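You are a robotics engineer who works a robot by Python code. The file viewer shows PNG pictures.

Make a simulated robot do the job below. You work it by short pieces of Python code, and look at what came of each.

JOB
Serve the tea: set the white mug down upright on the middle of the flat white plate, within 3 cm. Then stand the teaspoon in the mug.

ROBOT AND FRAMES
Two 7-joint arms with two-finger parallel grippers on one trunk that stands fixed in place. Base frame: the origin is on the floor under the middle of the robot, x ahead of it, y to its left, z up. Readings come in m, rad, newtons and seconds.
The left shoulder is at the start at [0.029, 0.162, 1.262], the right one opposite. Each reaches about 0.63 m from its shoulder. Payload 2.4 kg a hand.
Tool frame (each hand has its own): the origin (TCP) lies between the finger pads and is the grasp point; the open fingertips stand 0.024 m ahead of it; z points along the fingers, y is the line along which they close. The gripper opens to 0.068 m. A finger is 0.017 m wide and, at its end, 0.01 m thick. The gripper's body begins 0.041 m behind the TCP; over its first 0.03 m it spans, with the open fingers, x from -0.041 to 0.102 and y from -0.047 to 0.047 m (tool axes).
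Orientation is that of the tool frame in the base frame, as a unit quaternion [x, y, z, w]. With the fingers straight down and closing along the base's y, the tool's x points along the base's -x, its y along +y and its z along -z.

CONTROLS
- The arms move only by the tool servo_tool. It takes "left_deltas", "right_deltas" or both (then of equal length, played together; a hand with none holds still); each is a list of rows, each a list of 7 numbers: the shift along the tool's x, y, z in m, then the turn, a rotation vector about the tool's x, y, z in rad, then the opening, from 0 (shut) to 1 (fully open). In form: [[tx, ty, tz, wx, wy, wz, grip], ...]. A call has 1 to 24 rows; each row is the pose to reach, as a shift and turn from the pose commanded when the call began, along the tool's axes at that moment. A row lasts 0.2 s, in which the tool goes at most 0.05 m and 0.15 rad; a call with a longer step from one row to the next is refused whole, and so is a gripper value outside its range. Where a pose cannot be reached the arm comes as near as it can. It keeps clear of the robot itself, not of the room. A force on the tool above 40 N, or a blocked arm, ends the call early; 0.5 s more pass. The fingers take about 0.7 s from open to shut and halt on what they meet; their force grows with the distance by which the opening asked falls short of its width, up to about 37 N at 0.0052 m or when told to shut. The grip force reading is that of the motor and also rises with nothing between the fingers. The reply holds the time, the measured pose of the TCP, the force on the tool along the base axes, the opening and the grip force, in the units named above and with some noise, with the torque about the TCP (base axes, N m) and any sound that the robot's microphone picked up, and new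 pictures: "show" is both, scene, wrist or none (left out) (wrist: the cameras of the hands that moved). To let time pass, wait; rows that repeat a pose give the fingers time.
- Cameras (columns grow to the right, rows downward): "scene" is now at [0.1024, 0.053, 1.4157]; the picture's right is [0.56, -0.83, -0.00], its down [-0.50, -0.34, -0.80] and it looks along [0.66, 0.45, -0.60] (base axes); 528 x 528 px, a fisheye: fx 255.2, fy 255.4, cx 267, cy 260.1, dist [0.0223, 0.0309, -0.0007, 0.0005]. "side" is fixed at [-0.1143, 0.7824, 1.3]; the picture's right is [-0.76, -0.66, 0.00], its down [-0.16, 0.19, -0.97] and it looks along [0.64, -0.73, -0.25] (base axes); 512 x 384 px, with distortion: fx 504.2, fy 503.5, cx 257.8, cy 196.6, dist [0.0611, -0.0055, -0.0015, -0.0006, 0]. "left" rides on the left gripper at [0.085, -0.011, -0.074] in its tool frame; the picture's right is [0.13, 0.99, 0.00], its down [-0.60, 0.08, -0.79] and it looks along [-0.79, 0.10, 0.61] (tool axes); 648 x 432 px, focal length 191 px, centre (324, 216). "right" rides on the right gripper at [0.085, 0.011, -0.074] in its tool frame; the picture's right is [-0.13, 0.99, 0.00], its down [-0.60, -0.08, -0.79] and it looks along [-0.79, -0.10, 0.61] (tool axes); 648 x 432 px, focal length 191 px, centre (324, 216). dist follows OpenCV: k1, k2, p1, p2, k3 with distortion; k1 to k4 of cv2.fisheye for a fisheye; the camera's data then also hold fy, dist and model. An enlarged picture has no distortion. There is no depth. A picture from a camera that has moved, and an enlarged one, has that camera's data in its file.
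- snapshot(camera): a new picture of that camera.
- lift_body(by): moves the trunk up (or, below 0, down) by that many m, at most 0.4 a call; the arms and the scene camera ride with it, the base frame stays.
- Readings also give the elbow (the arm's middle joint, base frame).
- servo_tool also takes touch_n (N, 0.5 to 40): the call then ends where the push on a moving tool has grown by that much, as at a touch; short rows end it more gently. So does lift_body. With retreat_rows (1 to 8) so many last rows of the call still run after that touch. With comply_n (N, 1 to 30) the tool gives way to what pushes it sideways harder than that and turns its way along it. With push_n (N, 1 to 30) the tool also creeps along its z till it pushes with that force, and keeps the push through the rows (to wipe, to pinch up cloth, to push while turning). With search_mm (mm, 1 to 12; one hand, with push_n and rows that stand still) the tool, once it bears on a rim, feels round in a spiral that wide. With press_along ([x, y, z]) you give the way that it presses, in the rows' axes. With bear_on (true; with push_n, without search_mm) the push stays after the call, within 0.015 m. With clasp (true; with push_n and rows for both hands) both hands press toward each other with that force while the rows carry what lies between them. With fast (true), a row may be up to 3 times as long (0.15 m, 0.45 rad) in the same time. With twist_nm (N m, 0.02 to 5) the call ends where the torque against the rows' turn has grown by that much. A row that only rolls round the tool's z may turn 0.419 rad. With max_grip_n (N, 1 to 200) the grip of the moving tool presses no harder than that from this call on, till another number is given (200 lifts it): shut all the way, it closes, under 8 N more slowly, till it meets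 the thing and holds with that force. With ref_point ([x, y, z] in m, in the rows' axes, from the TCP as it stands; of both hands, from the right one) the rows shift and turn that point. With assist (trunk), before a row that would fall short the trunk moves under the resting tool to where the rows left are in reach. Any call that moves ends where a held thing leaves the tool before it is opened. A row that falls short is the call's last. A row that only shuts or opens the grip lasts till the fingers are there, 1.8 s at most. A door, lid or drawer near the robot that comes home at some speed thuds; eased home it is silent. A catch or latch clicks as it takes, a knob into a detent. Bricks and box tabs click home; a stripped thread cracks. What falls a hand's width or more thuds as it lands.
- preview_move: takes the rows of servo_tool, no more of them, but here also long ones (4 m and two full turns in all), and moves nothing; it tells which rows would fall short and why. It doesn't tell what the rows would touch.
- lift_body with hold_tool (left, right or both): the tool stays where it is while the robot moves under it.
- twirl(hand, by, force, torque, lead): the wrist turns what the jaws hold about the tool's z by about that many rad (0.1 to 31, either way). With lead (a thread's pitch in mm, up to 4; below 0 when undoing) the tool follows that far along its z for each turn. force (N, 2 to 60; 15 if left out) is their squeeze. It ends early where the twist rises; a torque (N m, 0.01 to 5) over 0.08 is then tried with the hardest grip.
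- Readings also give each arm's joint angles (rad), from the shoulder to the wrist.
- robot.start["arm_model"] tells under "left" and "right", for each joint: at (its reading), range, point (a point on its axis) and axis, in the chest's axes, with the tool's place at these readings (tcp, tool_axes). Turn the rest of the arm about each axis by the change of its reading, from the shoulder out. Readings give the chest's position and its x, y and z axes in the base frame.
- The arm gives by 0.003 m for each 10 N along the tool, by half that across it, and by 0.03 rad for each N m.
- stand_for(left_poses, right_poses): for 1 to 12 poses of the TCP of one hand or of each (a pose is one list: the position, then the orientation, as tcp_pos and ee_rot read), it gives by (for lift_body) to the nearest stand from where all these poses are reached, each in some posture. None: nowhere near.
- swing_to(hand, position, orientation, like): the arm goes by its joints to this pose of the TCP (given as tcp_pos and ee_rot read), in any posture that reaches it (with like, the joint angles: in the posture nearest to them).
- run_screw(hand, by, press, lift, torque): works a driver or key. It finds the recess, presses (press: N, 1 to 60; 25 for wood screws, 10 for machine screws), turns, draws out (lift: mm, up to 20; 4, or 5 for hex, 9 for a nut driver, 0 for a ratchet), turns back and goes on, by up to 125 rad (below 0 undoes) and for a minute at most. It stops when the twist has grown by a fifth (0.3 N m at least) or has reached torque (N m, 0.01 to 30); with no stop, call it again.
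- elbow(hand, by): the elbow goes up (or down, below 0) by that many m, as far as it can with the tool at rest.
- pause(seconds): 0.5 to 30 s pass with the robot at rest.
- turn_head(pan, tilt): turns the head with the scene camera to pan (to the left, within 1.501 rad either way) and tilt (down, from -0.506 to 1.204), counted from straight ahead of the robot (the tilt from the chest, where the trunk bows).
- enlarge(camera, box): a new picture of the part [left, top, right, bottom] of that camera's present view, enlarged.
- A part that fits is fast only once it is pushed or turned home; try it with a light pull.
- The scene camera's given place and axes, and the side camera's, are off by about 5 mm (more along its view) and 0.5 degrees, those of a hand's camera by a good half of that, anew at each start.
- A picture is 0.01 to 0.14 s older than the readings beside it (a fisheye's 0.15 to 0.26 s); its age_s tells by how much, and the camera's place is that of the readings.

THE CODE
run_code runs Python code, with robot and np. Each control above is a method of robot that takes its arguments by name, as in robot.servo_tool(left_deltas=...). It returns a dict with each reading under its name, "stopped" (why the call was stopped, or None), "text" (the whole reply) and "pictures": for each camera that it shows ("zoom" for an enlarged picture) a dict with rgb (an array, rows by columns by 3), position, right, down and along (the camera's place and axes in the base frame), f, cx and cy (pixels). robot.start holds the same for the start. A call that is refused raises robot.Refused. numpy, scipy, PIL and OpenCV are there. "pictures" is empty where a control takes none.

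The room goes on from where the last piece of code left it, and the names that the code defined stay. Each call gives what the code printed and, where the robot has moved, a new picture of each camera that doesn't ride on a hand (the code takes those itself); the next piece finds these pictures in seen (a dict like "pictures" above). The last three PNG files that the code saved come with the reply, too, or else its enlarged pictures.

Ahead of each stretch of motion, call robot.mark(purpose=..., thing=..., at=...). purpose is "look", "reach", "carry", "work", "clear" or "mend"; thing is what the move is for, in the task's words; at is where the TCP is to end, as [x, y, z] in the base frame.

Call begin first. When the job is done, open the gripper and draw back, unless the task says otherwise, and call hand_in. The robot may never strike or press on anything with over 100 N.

Request:
begin()

```text
The code runs in /workdir/runs/start0.
clock: 0.0
left_tcp_pos: [0.2441, 0.2694, 1.2599]
left_ee_rot: [0.0, 1.0, -0.001, -0.001]
left_wrist_force: [0.3, -0.7, 0.3]
left_ft_torque: [0.01, 0.05, -0.01]
left_grip_width: 0.068
left_gripper_force: 0.0
left_joint angles: [0.108, 2.075, 0.354, 2.032, 2.211, -1.684, 0.574]
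left_elbow: [0.0472, 0.3637, 1.3839]
right_tcp_pos: [0.3276, 0.0126, 1.2657]
right_ee_rot: [0.0, 1.0, -0.001, 0.0]
right_wrist_force: [0.4, 0.4, -0.6]
right_ft_torque: [0.03, 0.02, 0.01]
right_grip_width: 0.0679
right_gripper_force: 0.0
right_joint angles: [1.89, 0.175, -1.218, 1.436, -1.328, 1.993, -1.777]
right_elbow: [0.2572, -0.1796, 1.3352]
trunk travel left (down, up): [-0.475, 0.375]
chest position: [0.0138, 0.0024, 1.2619]
chest axes: [[0.9992, -0.0001, -0.0405], [0.0, 1.0, -0.0019], [0.0405, 0.0019, 0.9992]]
head pan, tilt: [0.593, 0.639]
at 0 s; pictures: scene, side
```

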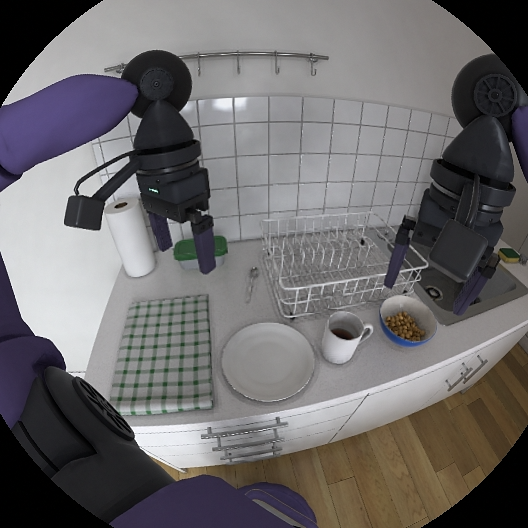

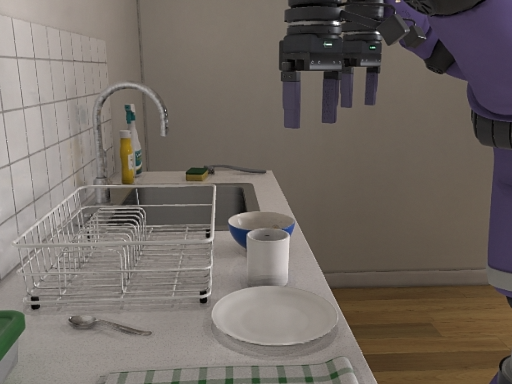

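```python
import numpy as np, cv2
from PIL import Image
print(robot.start.keys())
for k,v in robot.start['pictures'].items():
    print(k,{a:(b if a!='rgb' else b.shape) for a,b in v.items()})
print(robot.start['arm_model'])
z1=robot.enlarge(camera='scene',box=[300,290,400,390])
z2=robot.enlarge(camera='scene',box=[205,240,305,340])
z3=robot.enlarge(camera='side',box=[200,200,350,360])
for z in (z1,z2,z3):
    print({a:(b if a!='rgb' else b.shape) for a,b in z['pictures']['zoom'].items()})
print(z1['text'])
```

```text
dict_keys(['stopped', 'text', 'clock', 'left_tcp_pos', 'left_ee_rot', 'left_wrist_force', 'left_ft_torque', 'left_grip_width', 'left_gripper_force', 'left_joint angles', 'left_elbow', 'right_tcp_pos', 'right_ee_rot', 'right_wrist_force', 'right_ft_torque', 'right_grip_width', 'right_gripper_force', 'right_joint angles', 'right_elbow', 'trunk travel left (down, up)', 'chest position', 'chest axes', 'head pan, tilt', 'pictures', 'arm_model'])
scene {'position': array([0.1024, 0.053 , 1.4157]), 'right': array([ 5.597e-01, -8.287e-01, -6.000e-04]), 'down': array([-0.4969, -0.335 , -0.8005]), 'along': array([ 0.6632,  0.4483, -0.5993]), 'f': 255.2, 'cx': 267.0, 'cy': 260.1, 'fy': 255.4, 'dist': array([ 0.0223,  0.0309, -0.0007,  0.0005]), 'model': 'fisheye', 'age_s': 0.229, 'rgb': (528, 528, 3)}
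right {'position': array([0.2423, 0.0254, 1.3396]), 'right': array([ 1.303e-01,  9.915e-01, -8.000e-04]), 'down': array([ 0.6053, -0.0789,  0.7921]), 'along': array([ 0.7852, -0.1037, -0.6104]), 'f': 190.6, 'cx': 324.0, 'cy': 216.0, 'age_s': 0.025, 'rgb': (432, 648, 3)}
left {'position': array([0.1593, 0.258 , 1.3345]), 'right': array([-0.129 ,  0.9916, -0.0024]), 'down': array([0.6048, 0.0807, 0.7923]), 'along': array([ 0.7859,  0.1008, -0.6102]), 'f': 190.6, 'cx': 324.0, 'cy': 216.0, 'age_s': 0.018, 'rgb': (432, 648, 3)}
side {'position': array([-0.1143,  0.7824,  1.3   ]), 'right': array([-0.7553, -0.6554,  0.    ]), 'down': array([-0.1608,  0.1853, -0.9694]), 'along': array([ 0.6353, -0.7322, -0.2453]), 'f': 504.2, 'cx': 257.8, 'cy': 196.6, 'fy': 503.5, 'dist': array([ 0.0611, -0.0055, -0.0015, -0.0006,  0.    ]), 'model': 'radial', 'age_s': 0.037, 'rgb': (384, 512, 3)}
{'left': {'at': [0.10751, 2.0752, 0.35378, 2.03174, 2.21168, -1.68512, 0.57369], 'range': [[-1.15192, 2.96706], [-0.40143, 2.56563], [-2.56563, 2.56563], [0.03491, 2.51327], [-2.86234, 2.86234], [-2.00713, 2.00713], [-3.00197, 3.00197]], 'point': [[0.0152, 0.0988, 0.0004], [0.0152, 0.1599, 0.0005], [0.0113, 0.2227, 0.0351], [0.0259, 0.3647, 0.1264], [0.0936, 0.3451, 0.1529], [0.2181, 0.2641, 0.1752], [0.2204, 0.2643, 0.1203]], 'axis': [[0.0001, -1.0, -0.0019], [0.9938, -0.0001, 0.111], [0.0537, -0.8745, -0.482], [0.4354, 0.4549, -0.7769], [-0.8288, 0.5395, -0.1486], [-0.5421, -0.8399, -0.026], [-0.0434, -0.0029, 0.9991]], 'slides': [False, False, False, False, False, False, False], 'tcp': [0.2253, 0.2646, 0.0094], 'tool_axes': [[-0.9991, 0.0001, -0.0434], [-0.0001, 1.0, 0.0029], [0.0434, 0.0029, -0.9991]]}, 'right': {'at': [1.88967, 0.17383, -1.21841, 1.43693, -1.32889, 1.99299, -1.77709], 'range': [[-1.15192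, 2.96706], [-0.40143, 2.56563], [-2.56563, 2.56563], [0.03491, 2.51327], [-2.86234, 2.86234], [-2.00713, 2.00713], [-3.00197, 3.00197]], 'point': [[0.0152, -0.1034, 0.0], [0.0152, -0.1646, -0.0001], [0.0822, -0.177, 0.0223], [0.2398, -0.1819, 0.0845], [0.2758, -0.1266, 0.1208], [0.3012, 0.0074, 0.1837], [0.3036, 0.0075, 0.1288]], 'axis': [[0.0001, -1.0, -0.0019], [0.317, 0.0018, -0.9484], [0.9341, -0.1735, 0.3119], [-0.3542, -0.3415, 0.8706], [0.1688, 0.8923, 0.4187], [-0.9779, 0.2048, -0.0422], [0.0434, 0.0014, -0.9991]], 'slides': [False, False, False, False, False, False, False], 'tcp': [0.3084, 0.0076, 0.0179], 'tool_axes': [[-0.9991, 0.0, -0.0434], [-0.0001, 1.0, 0.0014], [0.0434, 0.0014, -0.9991]]}}
{'position': array([0.1024, 0.053 , 1.4157]), 'right': array([ 5.597e-01, -8.287e-01, -6.000e-04]), 'down': array([-0.4969, -0.335 , -0.8005]), 'along': array([ 0.6632,  0.4483, -0.5993]), 'f': 1077.0, 'cx': -140.6, 'cy': -126.1, 'age_s': 0.229, 'rgb': (528, 528, 3)}
{'position': array([0.1024, 0.053 , 1.4157]), 'right': array([ 5.597e-01, -8.287e-01, -6.000e-04]), 'down': array([-0.4969, -0.335 , -0.8005]), 'along': array([ 0.6632,  0.4483, -0.5993]), 'f': 1289.1, 'cx': 328.5, 'cy': 103.5, 'age_s': 0.229, 'rgb': (528, 528, 3)}
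{'position': array([-0.1143,  0.7824,  1.3   ]), 'right': array([-0.7553, -0.6554,  0.    ]), 'down': array([-0.1608,  0.1853, -0.9694]), 'along': array([ 0.6353, -0.7322, -0.2453]), 'f': 1214.8, 'cx': 214.5, 'cy': -8.3, 'age_s': 0.037, 'rgb': (384, 512, 3)}
4.22 times; it has an f, cx and cy of its own
at 0 s; pictures: 002_zoom.png, 003_zoom.png, 004_zoom.png
```

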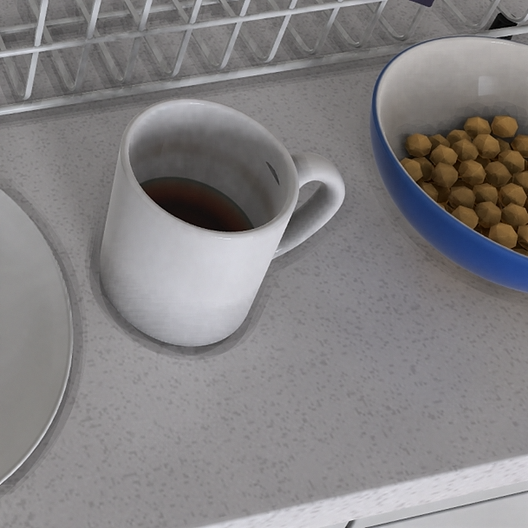

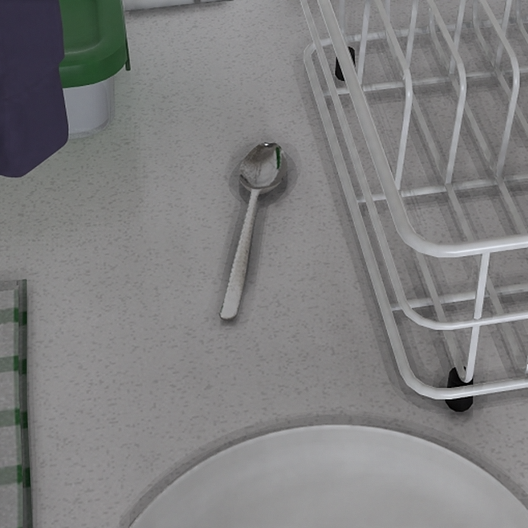

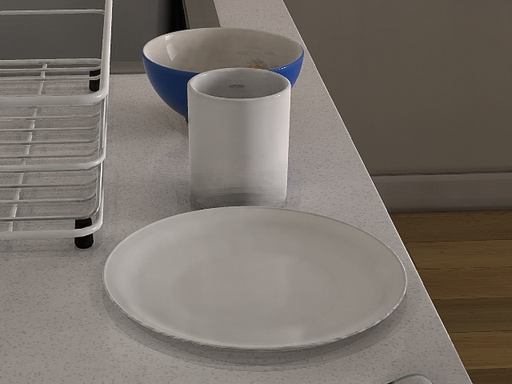

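```python
import os
print(os.getcwd(), os.listdir('.'))
P0=robot.start['pictures']
def save(p,name,scale=1):
    im=Image.fromarray(p['rgb'] if isinstance(p,dict) else p)
    if scale!=1: im=im.resize((int(im.width*scale),int(im.height*scale)),Image.LANCZOS)
    im.save(name)
save(P0['left'],'l0.png',2); save(P0['right'],'r0.png',2); save(P0['scene'],'s0.png',2)
```

```text
/workdir/runs/start0 ['now.json', '.link', '.new', '.mark', '.shown', 'printed.txt', 'pics']
at 0 s; pictures: l0.png, r0.png, s0.png
```

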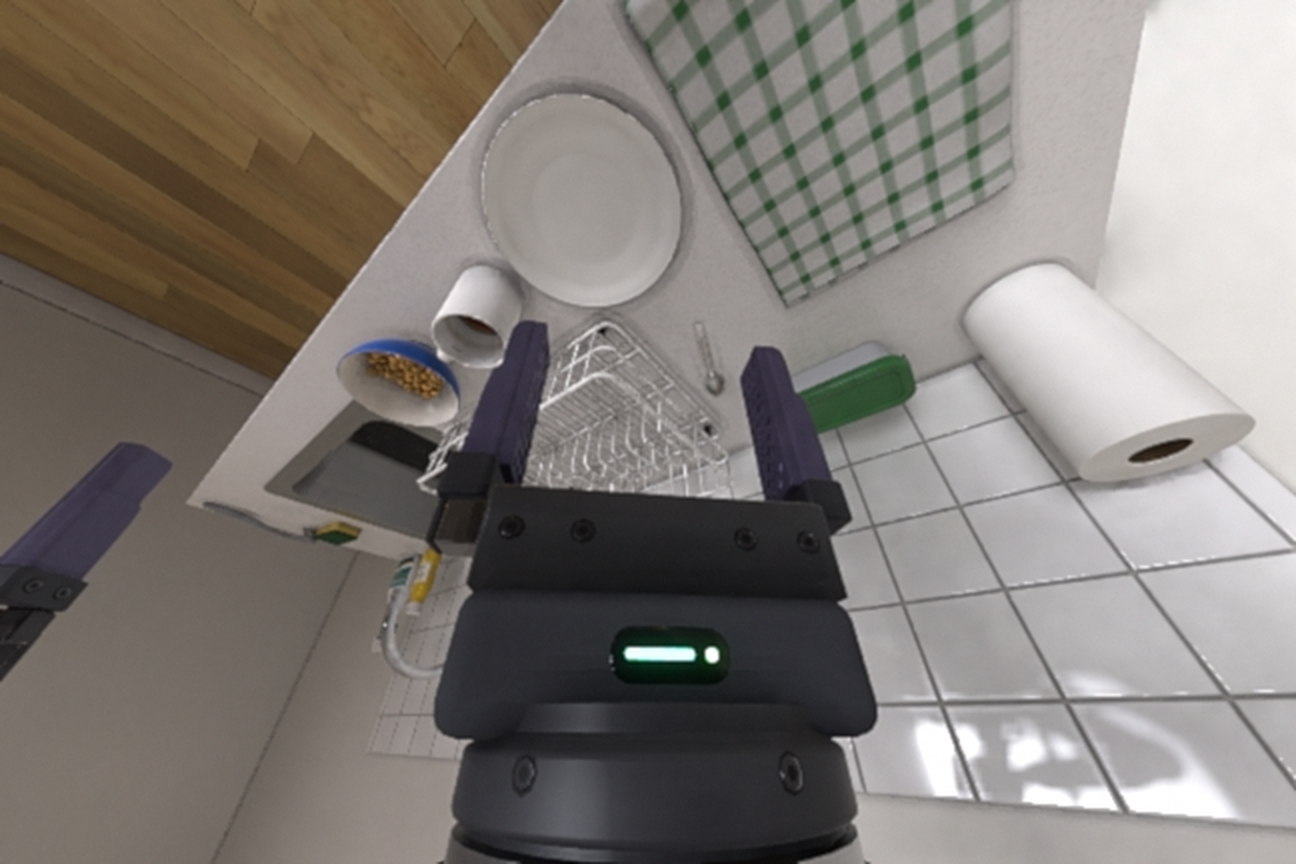

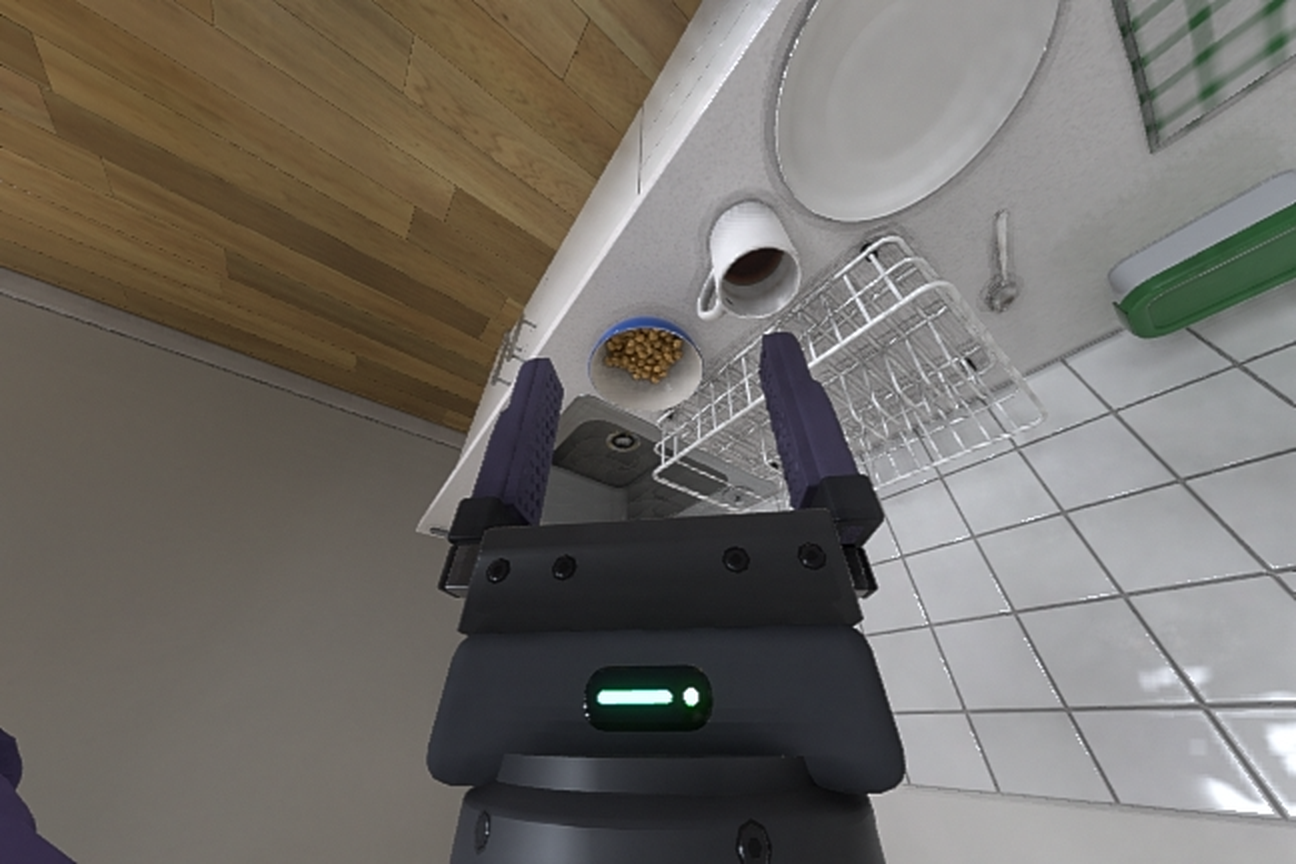

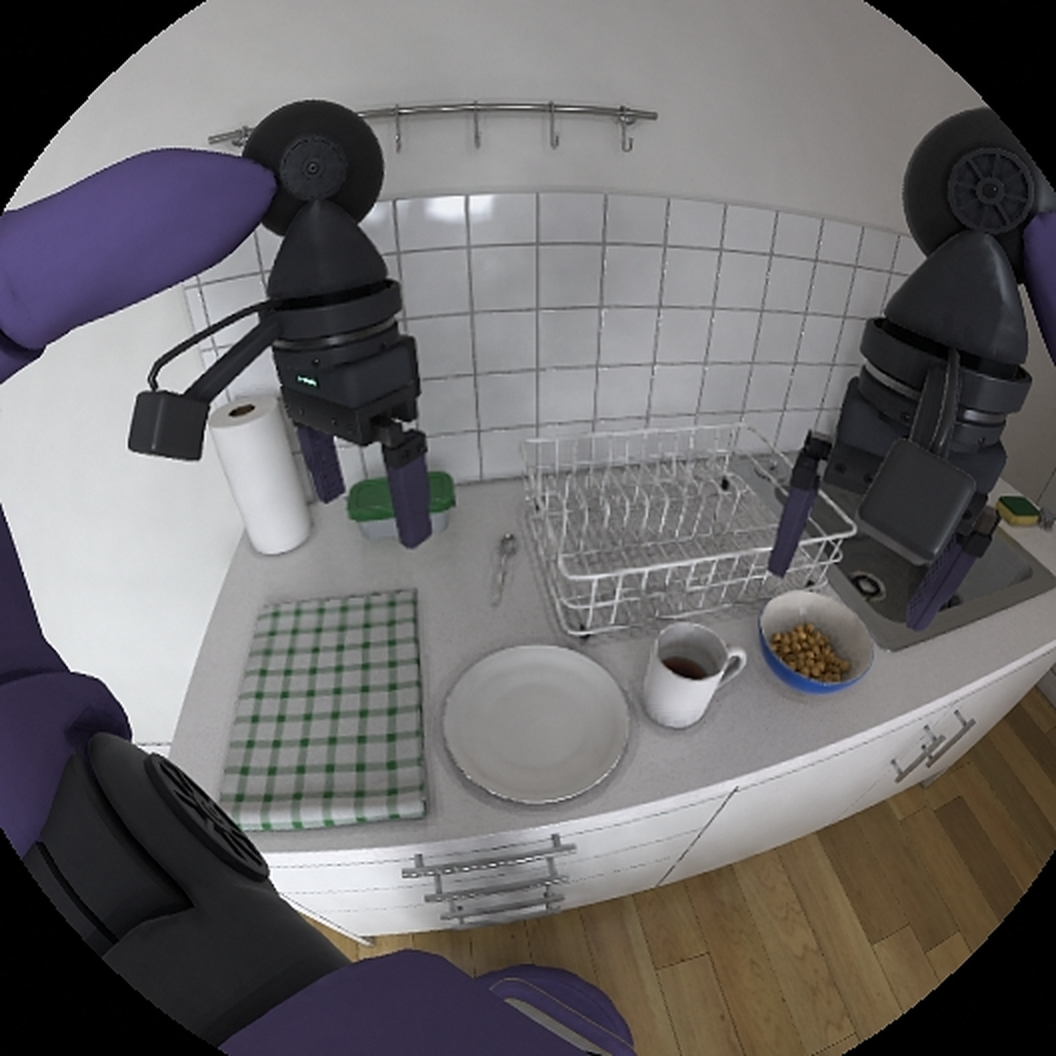

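```python
from scipy.spatial.transform import Rotation as R
from scipy.optimize import least_squares
def ray(p,u,v):
    m=p.get('model')
    fy=p.get('fy',p['f'])
    K=np.array([[p['f'],0,p['cx']],[0,fy,p['cy']],[0,0,1.]])
    if m=='fisheye':
        x=(u-p['cx'])/p['f']; y=(v-p['cy'])/fy; td=np.hypot(x,y); th=td
        k=p['dist']
        for _ in range(30):
            th=td/(1+k[0]*th**2+k[1]*th**4+k[2]*th**6+k[3]*th**8)
        d=np.array([np.sin(th)*x/td,np.sin(th)*y/td,np.cos(th)])
    elif m=='radial':
        xy=cv2.undistortPoints(np.array([[[u,v]]],float),K,np.array(p['dist']))[0,0]
        d=np.array([xy[0],xy[1],1])
    else:
        d=np.array([(u-p['cx'])/p['f'],(v-p['cy'])/fy,1])
    w=d[0]*np.array(p['right'])+d[1]*np.array(p['down'])+d[2]*np.array(p['along'])
    return np.array(p['position']),w/np.linalg.norm(w)
def proj(p,X):
    X=np.atleast_2d(X)-p['position']
    c=np.stack([X@p['right'],X@p['down'],X@p['along']],1)
    m=p.get('model'); fy=p.get('fy',p['f'])
    K=np.array([[p['f'],0,p['cx']],[0,fy,p['cy']],[0,0,1.]])
    if m=='fisheye':
        r=np.hypot(c[:,0],c[:,1]); th=np.arctan2(r,c[:,2]); k=p['dist']
        td=th*(1+k[0]*th**2+k[1]*th**4+k[2]*th**6+k[3]*th**8)
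        return np.stack([p['f']*td*c[:,0]/r+p['cx'],fy*td*c[:,1]/r+p['cy']],1)
    if m=='radial':
        return cv2.projectPoints(c,np.zeros(3),np.zeros(3),K,np.array(p['dist']))[0][:,0]
    return np.stack([p['f']*c[:,0]/c[:,2]+p['cx'],fy*c[:,1]/c[:,2]+p['cy']],1)
def tri(obs):
    A=np.zeros((3,3));b=np.zeros(3); rs=[ray(*o) for o in obs]
    for o,d in rs:
        M=np.eye(3)-np.outer(d,d);A+=M;b+=M@o
    X=np.linalg.solve(A,b)
    return X,[round(float(np.linalg.norm(np.cross(X-o,d))),4) for o,d in rs]
def onz(p,u,v,z):
    o,d=ray(p,u,v); return o+d*(z-o[2])/d[2]
def Z(cam,box): return robot.enlarge(camera=cam,box=box)['pictures']['zoom']
Zm_s=z1['pictures']['zoom'];Zs_s=z2['pictures']['zoom'];Zp_side=z3['pictures']['zoom']
Zm_r=Z('right',[322,92,430,164])
Zm_l=Z('left',[190,120,298,192])
Zm_side=Z('side',[224,222,314,292])
for p in (Zm_r,Zm_l,Zm_side): print(p['rgb'].shape,p['f'])
```

```text
(432, 648, 3) 1143.4
(432, 648, 3) 1143.4
(384, 512, 3) 2767.4
at 0 s; pictures: 005_zoom.png, 006_zoom.png, 007_zoom.png
```

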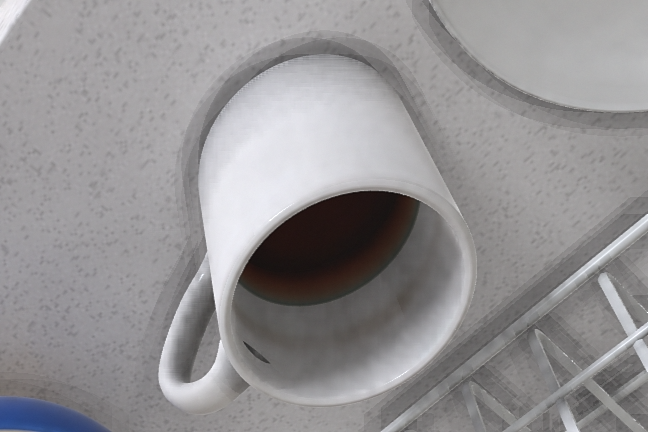

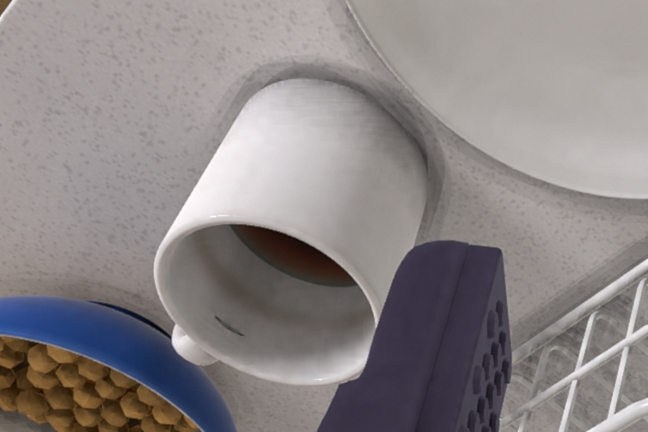

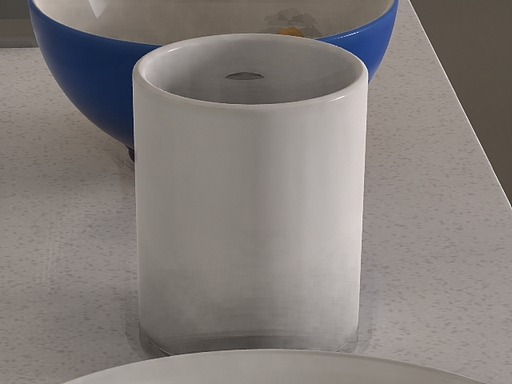

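```python
print('mark',tri([(Zm_s,273,173),(Zm_r,256,352),(Zm_l,230,326),(Zm_side,244,76)]))
print('mark hand cams',tri([(Zm_r,256,352),(Zm_l,230,326)]))
print('rack foot', tri([(Zs_s,460,403),(Zp_side,84,243)]))
rim={'s':(Zm_s,[(124,140),(140,113),(180,99),(230,108),(275,135),(298,175),(290,210),(240,237),(190,229),(145,195)]),
'r':(Zm_r,[(223,310),(238,258),(290,207),(360,184),(430,192),(470,230),(476,275),(450,340),(390,390),(320,405),(260,392),(230,360)]),
'l':(Zm_l,[(154,270),(170,234),(220,215),(290,226),(350,262),(310,385),(250,376),(190,340),(163,305)]),
'side':(Zm_side,[(133,72),(160,48),(250,33),(330,44),(368,72),(340,96),(250,110),(165,98)])}
def fitcircle(obs,x0):
    def res(x):
        r=[]
        for p,pts in obs:
            for u,v in pts:
                X=onz(p,u,v,x[2]); o,d=ray(p,u,v)
                n=(X[:2]-x[:2]); dist=np.linalg.norm(n); n=n/dist
                t=np.array([-n[1],n[0],0]); w=np.cross(t,d); w/=np.linalg.norm(w)
                r.append((dist-x[3])*abs(w[:2]@n))
        return r
    s=least_squares(res,x0); return s.x,np.std(s.fun)
print(fitcircle(list(rim.values()),[0.38,0.13,1.1,0.04]))
print(fitcircle([rim['r'],rim['l']],[0.38,0.13,1.1,0.04]))
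print(fitcircle([rim['r'],rim['l'],rim['s']],[0.38,0.13,1.1,0.04]))
Zp_l=Z('left',[200,35,380,155])
Zs_l=Z('left',[300,143,408,215])
Zs_r=Z('right',[447,95,555,167])
Zs_side=Z('side',[62,290,156,360])
save(Zp_l,'a.png');save(Zs_l,'b.png');save(Zs_r,'c.png')
```

```text
mark (array([0.4795262 , 0.0747764 , 0.99057956]), [0.0051, 0.0043, 0.0032, 0.0031])
mark hand cams (array([0.47618293, 0.07724894, 0.99373557]), [0.003, 0.003])
rack foot (array([0.48814303, 0.23543924, 0.9101693 ]), [0.003, 0.003])
(array([0.45671599, 0.10132326, 1.00399339, 0.03988843]), np.float64(0.002979447943962777))
(array([0.45419376, 0.10327631, 1.00598945, 0.03973383]), np.float64(0.0022677656738283604))
(array([0.45564858, 0.1014637 , 1.00635431, 0.03957243]), np.float64(0.003020839392326341))
at 0 s; pictures: a.png, b.png, c.png
```

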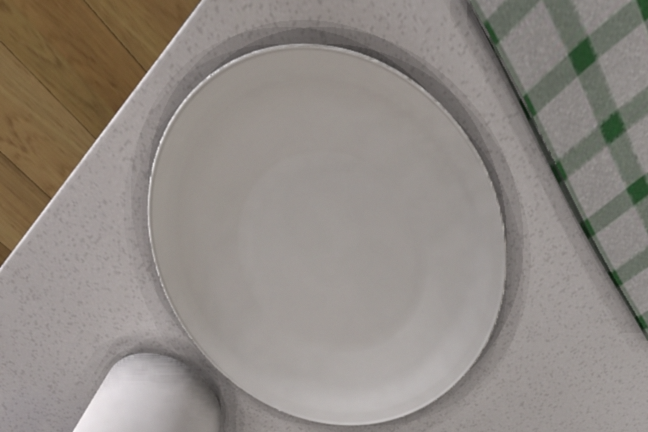

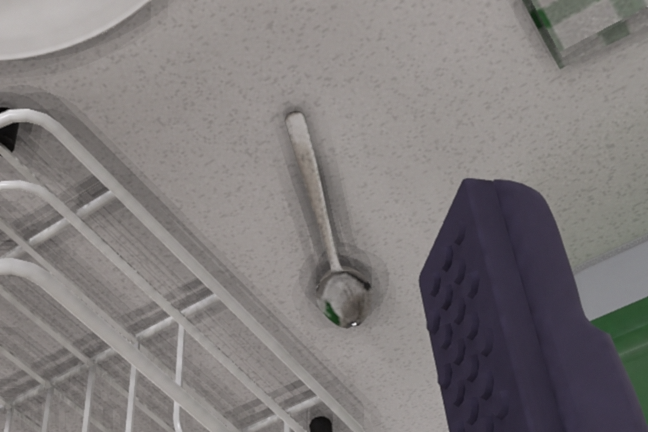

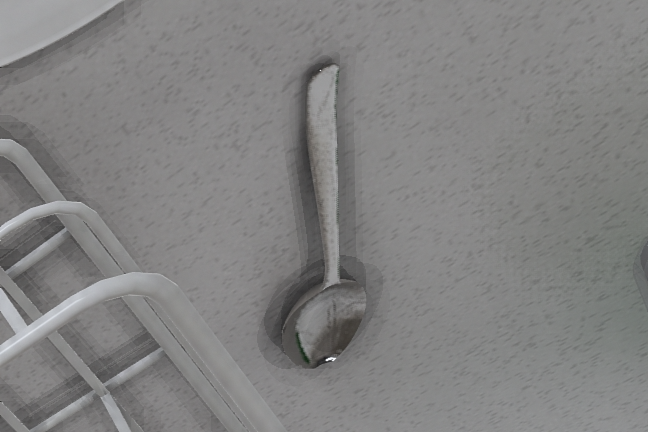

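```python
Zp_s=Z('scene',[212,305,324,417])
Zs_s2=Z('scene',[225,258,277,310])
save(Zs_side,'a.png',2);save(Zp_s,'b.png');save(Zs_s2,'c.png')
```

```text
at 0 s; pictures: a.png, b.png, c.png
```

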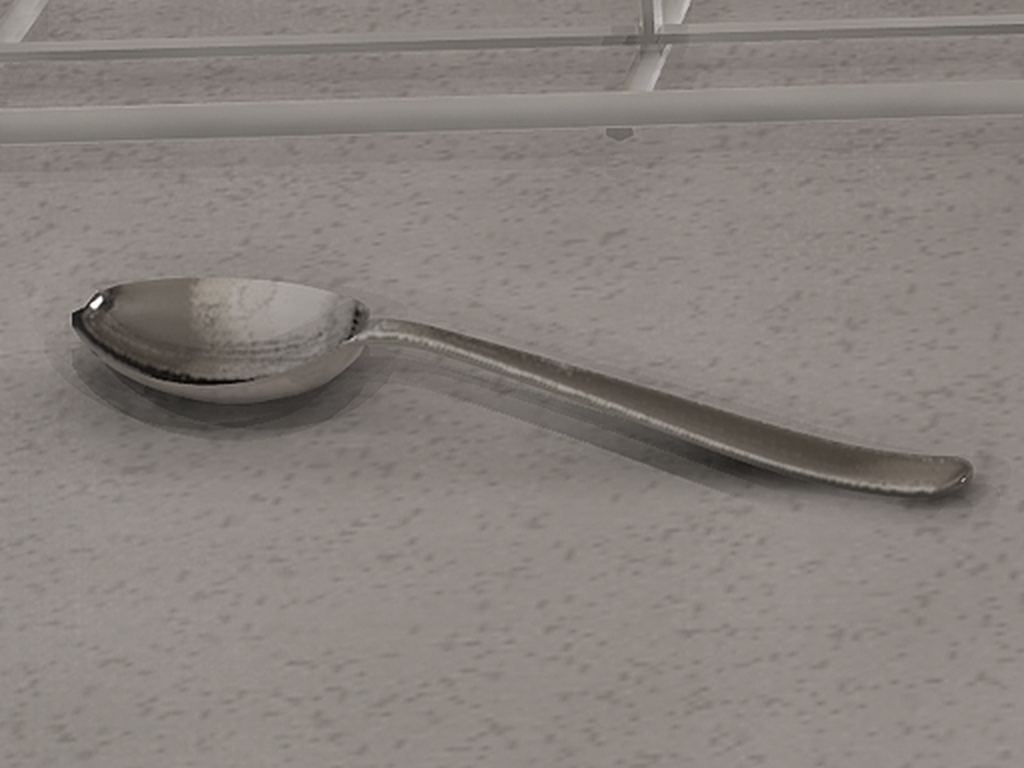

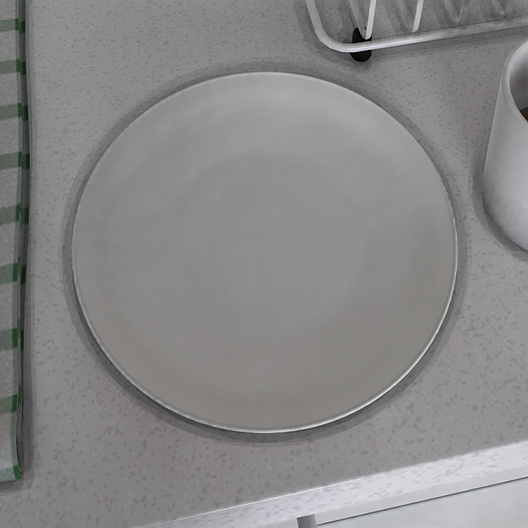

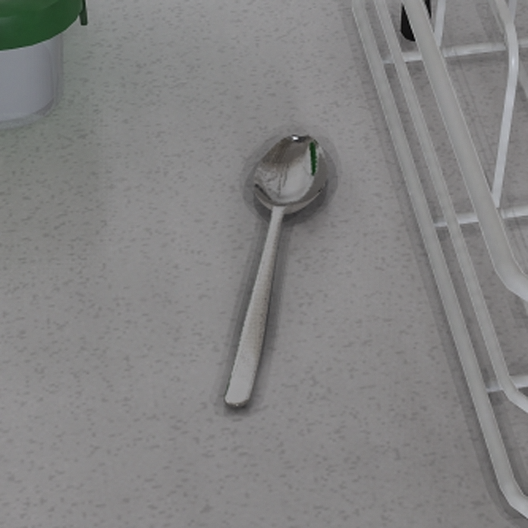

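```python
sp={'end':[(Zs_l,294,113),(Zs_r,329,66),(Zs_side,484,238),(Zs_s2,236,406)],
'neck':[(Zs_l,336,271),(Zs_r,332,282),(Zs_side,183,163),(Zs_s2,278,207)],
'tip':[(Zs_l,349,327),(Zs_r,321,364),(Zs_side,38,157),(Zs_s2,298,136)]}
for k,v in sp.items(): print(k,tri(v),tri(v[:2]))
prim={'l':(Zp_l,[(149,205),(170,125),(230,62),(305,44),(400,72),(470,138),(505,245),(480,350),(420,408),(355,425),(260,400),(180,320)]),
's':(Zp_s,[(73,250),(100,160),(170,95),(260,72),(350,91),(425,160),(458,260),(430,350),(360,410),(270,432),(170,408),(100,340)]),
'side':(Zp_side,[(104,273),(140,230),(250,207),(350,227),(406,280),(370,325),(260,349),(160,328)])}
print('plate',fitcircle(list(prim.values()),[0.35,0.24,0.93,0.1]))
for k in prim:
    for z in (0.925,):
        pts=np.array([onz(prim[k][0],u,v,z) for u,v in prim[k][1]])
        s=least_squares(lambda x:np.linalg.norm(pts[:,:2]-x[:2],axis=1)-x[2],[0.35,0.24,0.1]); print(k,z,s.x,np.std(s.fun))
for k in rim:
    for z in (1.005,):
        pts=np.array([onz(rim[k][0],u,v,z) for u,v in rim[k][1]])
        s=least_squares(lambda x:np.linalg.norm(pts[:,:2]-x[:2],axis=1)-x[2],[0.45,0.1,0.04]); print(k,z,s.x,np.std(s.fun))
# towel corner, rack feet
print('towel corner',tri([(Zs_l,561,66),(Zs_s,26,281),(P0['right'],577,76)]))
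print('rack foot2',tri([(Zs_l,321,428),(Zs_s,345,75),(P0['right'],485,181)]))
```

```text
end (array([0.46278563, 0.36499918, 0.9145484 ]), [0.0035, 0.0042, 0.0035, 0.0048]) (array([0.45676499, 0.36158898, 0.92278932]), [0.0028, 0.0028])
neck (array([0.54449672, 0.40601771, 0.92534816]), [0.0046, 0.0036, 0.0032, 0.0053]) (array([0.53562617, 0.40020491, 0.93409059]), [0.0028, 0.0028])
tip (array([0.58701861, 0.42667286, 0.92159733]), [0.006, 0.0043, 0.0039, 0.0055]) (array([0.57431041, 0.41749095, 0.93383458]), [0.0034, 0.0034])
plate (array([0.34524629, 0.21545032, 0.92816863, 0.0991522 ]), np.float64(0.0021677331559572357))
l 0.925 [0.34419693 0.21521368 0.09900711] 0.0005991040565356604
s 0.925 [0.35069599 0.21732104 0.10134565] 0.0008834725333898111
side 0.925 [0.3466901  0.21127043 0.0981857 ] 0.0014569452279518163
s 1.005 [0.46111641 0.09782192 0.03941409] 0.0005899771018588482
r 1.005 [0.45778312 0.10449837 0.03939289] 0.0004911390227017138
l 1.005 [0.45061304 0.10078925 0.03908435] 0.00044380507274714015
side 1.005 [0.44827977 0.10549194 0.03957688] 0.0006066603935244292
towel corner (array([0.4188805 , 0.46410539, 0.92616928]), [0.0041, 0.0028, 0.0014])
rack foot2 (array([0.66193848, 0.42367025, 0.93304025]), [0.0052, 0.005, 0.0028])
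at 0 s; pictures: none, as the robot has not moved
```

```python
def frame(zdir,xdir):
    z=np.array(zdir,float); z/=np.linalg.norm(z); x=np.array(xdir,float); x-=z*(x@z); x/=np.linalg.norm(x)
    return R.from_matrix(np.stack([x,np.cross(z,x),z],1))
def az(a): a=np.radians(a); return np.array([np.cos(a),np.sin(a),0])
UP=np.array([0,0,1.])
def pose(p,r): return [float(v) for v in p]+[float(v) for v in r.as_quat()]
M=np.array([0.455,0.102,0]); PL=np.array([0.346,0.215,0])
# tea level
tea_r=[(240,283),(270,300),(310,305),(360,289),(400,255),(417,215)]
for z in (0.94,0.95,0.96,0.97):
    pts=np.array([onz(Zm_r,u,v,z) for u,v in tea_r]); print(z,np.round(np.linalg.norm(pts[:,:2]-[0.4578,0.1045],axis=1),4))
for hand in ('left','right'):
  for xa in (-48,132):
    for tilt in (-15,0,15,30):
        t=np.radians(tilt)
        r=frame(-UP*np.cos(t)+az(132)*np.sin(t),az(xa))
        ps=[pose(M+az(-48)*0.06+UP*0.975,r)]
        try:
            o=robot.stand_for(**{hand+'_poses':ps}); print(hand,xa,tilt,o['text'])
        except Exception as e: print(e)
```

```text
0.94 [0.0377 0.0391 0.0409 0.0416 0.0412 0.0384]
0.95 [0.0344 0.034  0.0344 0.0349 0.0355 0.0344]
0.96 [0.032  0.0294 0.0281 0.0282 0.0302 0.0313]
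0.97 [0.0307 0.0256 0.022  0.0216 0.0255 0.0292]
left -48 -15 by: -0.2
left -48 0 by: None
left -48 15 by: None
left -48 30 by: None
left 132 -15 by: -0.2
left 132 0 by: None
left 132 15 by: None
left 132 30 by: None
right -48 -15 by: None
right -48 0 by: None
right -48 15 by: None
right -48 30 by: None
right 132 -15 by: None
right 132 0 by: None
right 132 15 by: None
right 132 30 by: None
at 0 s; pictures: scene, side
```

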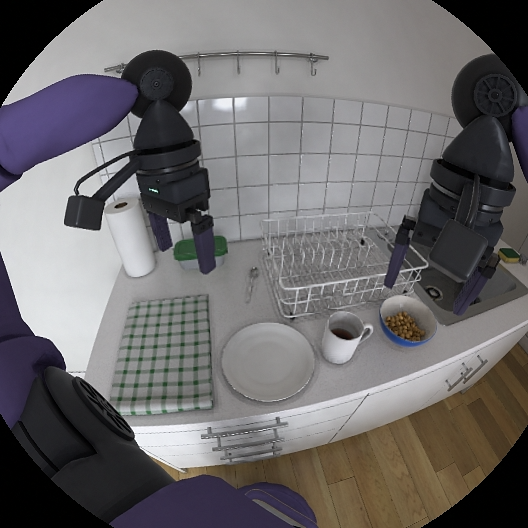

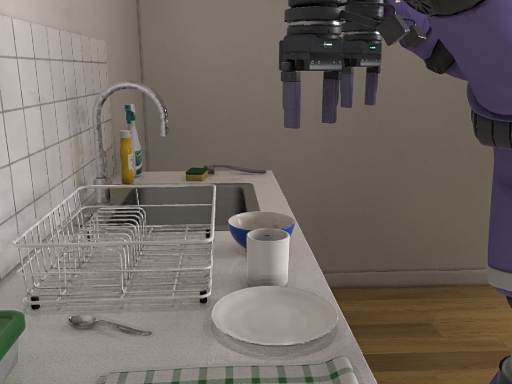

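```python
AM=robot.start['arm_model']
def fk(q,hand='left',st=None):
    st=st or robot.start
    m=AM[hand]; Rm=np.eye(3); t=np.zeros(3); pts=[]
    for i in range(7):
        a=np.array(m['axis'][i]); a/=np.linalg.norm(a); p=np.array(m['point'][i])
        pts.append(Rm@p+t)
        Ri=R.from_rotvec(a*(q[i]-m['at'][i])).as_matrix()
        t=Rm@(p-Ri@p)+t; Rm=Rm@Ri
    C=np.array(st['chest axes']).T; c=np.array(st['chest position'])
    return C@(Rm@np.array(m['tcp'])+t)+c, R.from_matrix(C@Rm@np.array(m['tool_axes']).T), np.array([C@p+c for p in pts])
def ik(p,r,q0,hand='left',st=None,dz=0):
    rg=np.array(AM[hand]['range'])
    def f(q):
        pp,rr,_=fk(q,hand,st); return np.r_[(pp+UP*dz-p)*10,(rr*r.inv()).as_rotvec()*2,0.02*(q-q0)]
    s=least_squares(f,np.clip(q0,rg[:,0]+0.03,rg[:,1]-0.03),bounds=(rg[:,0]+0.02,rg[:,1]-0.02))
    return s.x,np.linalg.norm(s.fun[:3])/10,np.linalg.norm(s.fun[3:6])/2
q0=np.array(robot.start['left_joint angles'])
print(fk(q0)[0],fk(q0)[1].as_quat())
rm=frame(-UP,az(222)); G=M+az(132)*0.037+UP*0.998
qg,e1,e2=ik(G,rm,q0); print('mug',qg.round(2),e1,e2)
qp,e1,e2=ik(PL+az(132)*0.037+UP*1.005,rm,qg); print('plate',qp.round(2),e1,e2)
sd=az(26.4); SE=np.array([0.461,0.364,0.912])
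for tilt in (10,15,20,25,30):
    t=np.radians(tilt); r=frame(-UP*np.cos(t)+sd*np.sin(t),-sd)
    p=SE+sd*0.03-r.apply([0.0085,0,0.024])
    print('B',tilt,robot.stand_for(left_poses=[pose(p,r)])['text'],[ (dz,round(ik(p,r,qp,dz=dz)[1],4)) for dz in (0,-0.05,-0.1,-0.15)],ik(p,r,qp,dz=-0.1)[0].round(2))
for tilt in (30,35,40,45,50):
    t=np.radians(tilt); r=frame(-UP*np.cos(t)+sd*np.sin(t),sd)
    p=SE+sd*0.03-r.apply([-0.0085,0,0.024])
    for s in (-1,1):
        qq=qp.copy(); qq[6]+=s*2.5
        o=ik(p,r,qq)
        print('A',tilt,robot.stand_for(left_poses=[pose(p,r)])['text'],o[0].round(2),round(o[1],4),round(o[2],3))
Zh=Z('side',[265,0,445,135]); Zh2=Z('scene',[55,120,235,300])
```

```text
[0.23949443 0.26693627 1.26175599] [3.70950015e-06 9.99997056e-01 4.35368636e-04 2.38705161e-03]
mug [-1.13  2.55  0.66  1.66  1.89 -0.74  1.54] 0.05644023164651296 0.16559948186486412
plate [-1.02  2.31  0.43  1.87  1.76 -0.78  1.49] 1.2728935108577134e-05 5.372015836832231e-05
B 10 by: None [(0, np.float64(0.0946)), (-0.05, np.float64(0.0637)), (-0.1, np.float64(0.0404)), (-0.15, np.float64(0.0257))] [-1.13  2.55  0.16  0.99  2.62 -0.7   0.27]
B 15 by: None [(0, np.float64(0.0895)), (-0.05, np.float64(0.0571)), (-0.1, np.float64(0.0323)), (-0.15, np.float64(0.0165))] [-1.13  2.55  0.16  1.02  2.57 -0.62  0.31]
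B 20 by: -0.2 [(0, np.float64(0.0852)), (-0.05, np.float64(0.0512)), (-0.1, np.float64(0.0245)), (-0.15, np.float64(0.0074))] [-1.13  2.55  0.16  1.05  2.51 -0.53  0.37]
B 25 by: -0.2 [(0, np.float64(0.0818)), (-0.05, np.float64(0.046)), (-0.1, np.float64(0.0172)), (-0.15, np.float64(0.0003))] [-1.13  2.55  0.15  1.09  2.41 -0.44  0.48]
B 30 by: -0.2 [(0, np.float64(0.0794)), (-0.05, np.float64(0.042)), (-0.1, np.float64(0.0107)), (-0.15, np.float64(0.0001))] [-1.13  2.55  0.14  1.14  2.23 -0.34  0.66]
A 30 by: -0.2 [-1.13  2.55  0.02  1.4   1.24 -0.13 -1.43] 0.0794 0.047
A 30 by: -0.2 [-1.13  2.4   0.05  1.38  2.84  0.    2.98] 0.0809 0.202
A 35 by: -0.2 [-1.13  2.55  0.01  1.43  0.66 -0.17 -0.86] 0.078 0.033
A 35 by: -0.2 [-1.13  2.4   0.05  1.41  2.84  0.1   2.98] 0.0794 0.189
A 40 by: -0.2 [-1.13  2.55  0.    1.47  0.36 -0.24 -0.56] 0.0778 0.044
A 40 by: -0.2 [-1.13  2.39  0.04  1.45  2.84  0.19  2.98] 0.0791 0.181
A 45 by: -0.2 [-1.13  2.54  0.    1.51  0.21 -0.33 -0.42] 0.0787 0.069
A 45 by: -0.2 [-1.13  2.39  0.03  1.49  2.84  0.29  2.98] 0.0799 0.178
A 50 by: -0.2 [-1.13  2.53  0.    1.55  0.11 -0.41 -0.35] 0.0807 0.098
A 50 by: -0.2 [-1.13  2.39  0.02  1.53  2.84  0.38  2.98] 0.0817 0.18
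at 0 s; pictures: scene, side, 046_zoom.png, 047_zoom.png
```

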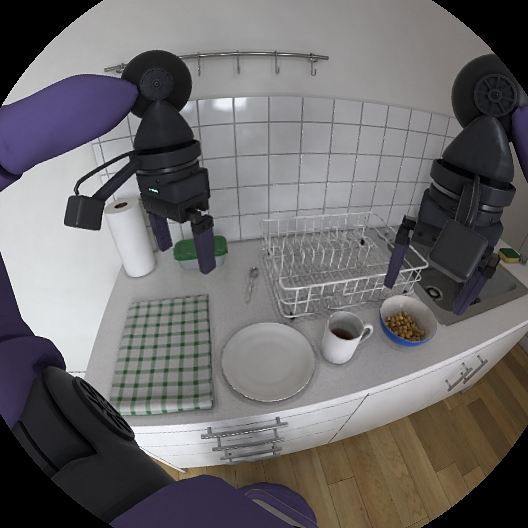

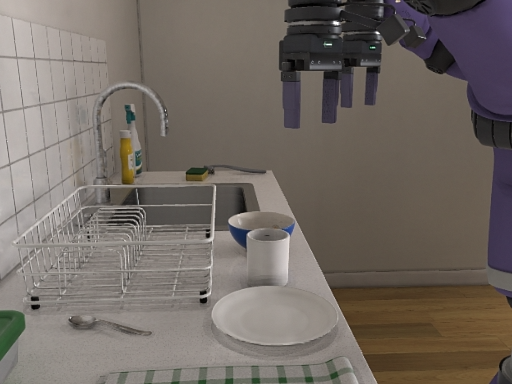

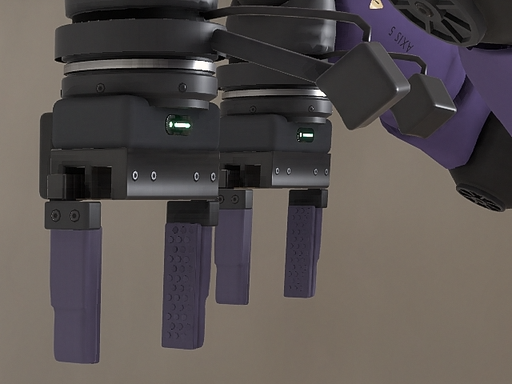

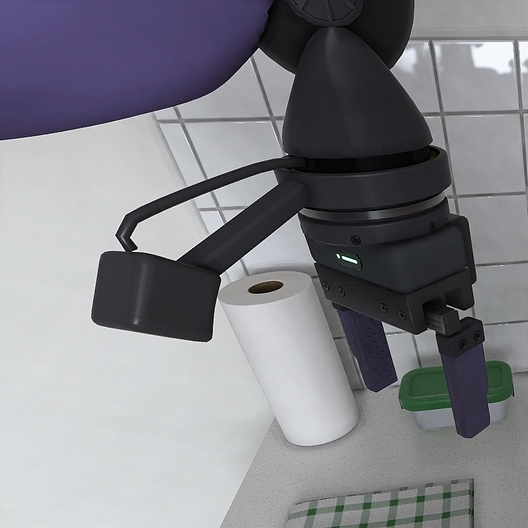

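```python
cur=robot.start
def curpose(o=None,hand='left'):
    o=o or cur; return np.array(o[hand+'_tcp_pos']),R.from_quat(o[hand+'_ee_rot'])
def rows_from(p0,r0,wps):
    return [[float(v) for v in np.r_[r0.inv().apply(p-p0),(r0.inv()*r).as_rotvec(),g]] for p,r,g in wps]
p0,r0=curpose()
o=robot.preview_move(left_deltas=rows_from(p0,r0,[(G+UP*0.06,rm,0.5),(G,rm,0.5)])); print(o['text'])
print(robot.stand_for(left_poses=[pose(G,rm),pose(G+UP*0.05,rm),pose(PL+az(132)*0.037+UP*1.005,rm)])['text'])
for tilt in (20,30):
    t=np.radians(tilt); r=frame(-UP*np.cos(t)+sd*np.sin(t),-sd)
    p=SE+sd*0.03-r.apply([0.0085,0,0.024])
    print(tilt,robot.preview_move(left_deltas=rows_from(p0,r0,[(p+UP*0.06,r,0.5),(p,r,0.5)]))['text'])
    for dz in (0,-0.05,-0.1,-0.15,-0.2):
        o=ik(p,r,np.array([1.0,0.6,-1.0,1.0,-1.3,1.0,-1.5]),dz=dz); print(dz,o[0].round(2),round(o[1],4),round(o[2],3))
for tilt in (45,):
    t=np.radians(tilt); r=frame(-UP*np.cos(t)+sd*np.sin(t),sd)
    p=SE+sd*0.03-r.apply([-0.0085,0,0.024])
    print('A',robot.preview_move(left_deltas=rows_from(p0,r0,[(p+UP*0.06,r,0.5),(p,r,0.5)]))['text'])
for s in ([1.0,0.6,-1.0,1.0,-1.3,1.0,-1.5],[1.0,0.6,-1.0,1.0,1.8,-1.0,1.5]):
    o=ik(G,rm,np.array(s)); print(o[0].round(2),o[1],o[2],fk(o[0])[2][3])
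```

```text
left hand would fall short: row 1, 2 (row 1: joint 1, 2 at its end (1 is at the shoulder); short by 0.045 m and 0.105 rad; another posture of the arm reaches the last pose; with assist the robot looks for a place from which the rows are in reach)
by: -0.1
20 left hand would fall short: row 1, 2 (row 1: joint 1 at its end (1 is at the shoulder); short by 0.053 m and 0.07 rad; the last pose is in reach with the trunk moved by -0.05 m; with assist the robot looks for a place from which the rows are in reach)
0 [ 1.18  0.51 -1.39  0.23 -1.7   0.83 -2.95] 0.0124 0.037
-0.05 [ 1.3   0.55 -1.39  0.27 -1.73  0.97 -2.94] 0.0013 0.005
-0.1 [ 1.38  0.72 -1.39  0.61 -1.82  1.13 -2.76] 0.0001 0.0
-0.15 [ 1.49  0.77 -1.38  0.7  -1.85  1.26 -2.73] 0.0001 0.0
-0.2 [ 1.62  0.76 -1.38  0.69 -1.85  1.38 -2.76] 0.0001 0.0
30 left hand would fall short: row 1, 2 (row 1: joint 1, 2 at its end (1 is at the shoulder); short by 0.034 m and 0.07 rad; another posture of the arm reaches the last pose; with assist the robot looks for a place from which the rows are in reach)
0 [ 1.13  0.67 -1.45  0.57 -1.9   0.68 -2.62] 0.0001 0.0
-0.05 [ 1.21  0.83 -1.42  0.88 -2.01  0.85 -2.48] 0.0 0.0
-0.1 [ 1.29  0.91 -1.36  1.02 -2.04  1.   -2.46] 0.0 0.0
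-0.15 [ 1.39  0.95 -1.32  1.1  -2.03  1.15 -2.48] 0.0 0.0
-0.2 [ 1.51  0.95 -1.3   1.1  -2.01  1.28 -2.52] 0.0 0.0
A left hand would fall short: row 1, 2 (row 1: joint 1, 2 at its end (1 is at the shoulder); short by 0.026 m and 0.175 rad; another posture of the arm reaches the last pose; with assist the robot looks for a place from which the rows are in reach)
[ 1.31  0.47 -1.46  1.16 -1.81  1.44 -1.72] 3.7741360894604013e-06 7.260215280516497e-05 [0.2448579  0.24772343 1.1980235 ]
[ 1.3   0.47 -1.43  1.15  1.32 -1.45  1.41] 5.707021540651126e-06 7.474571042998477e-05 [0.24446206 0.24729458 1.19613133]
at 0 s; pictures: scene, side
```

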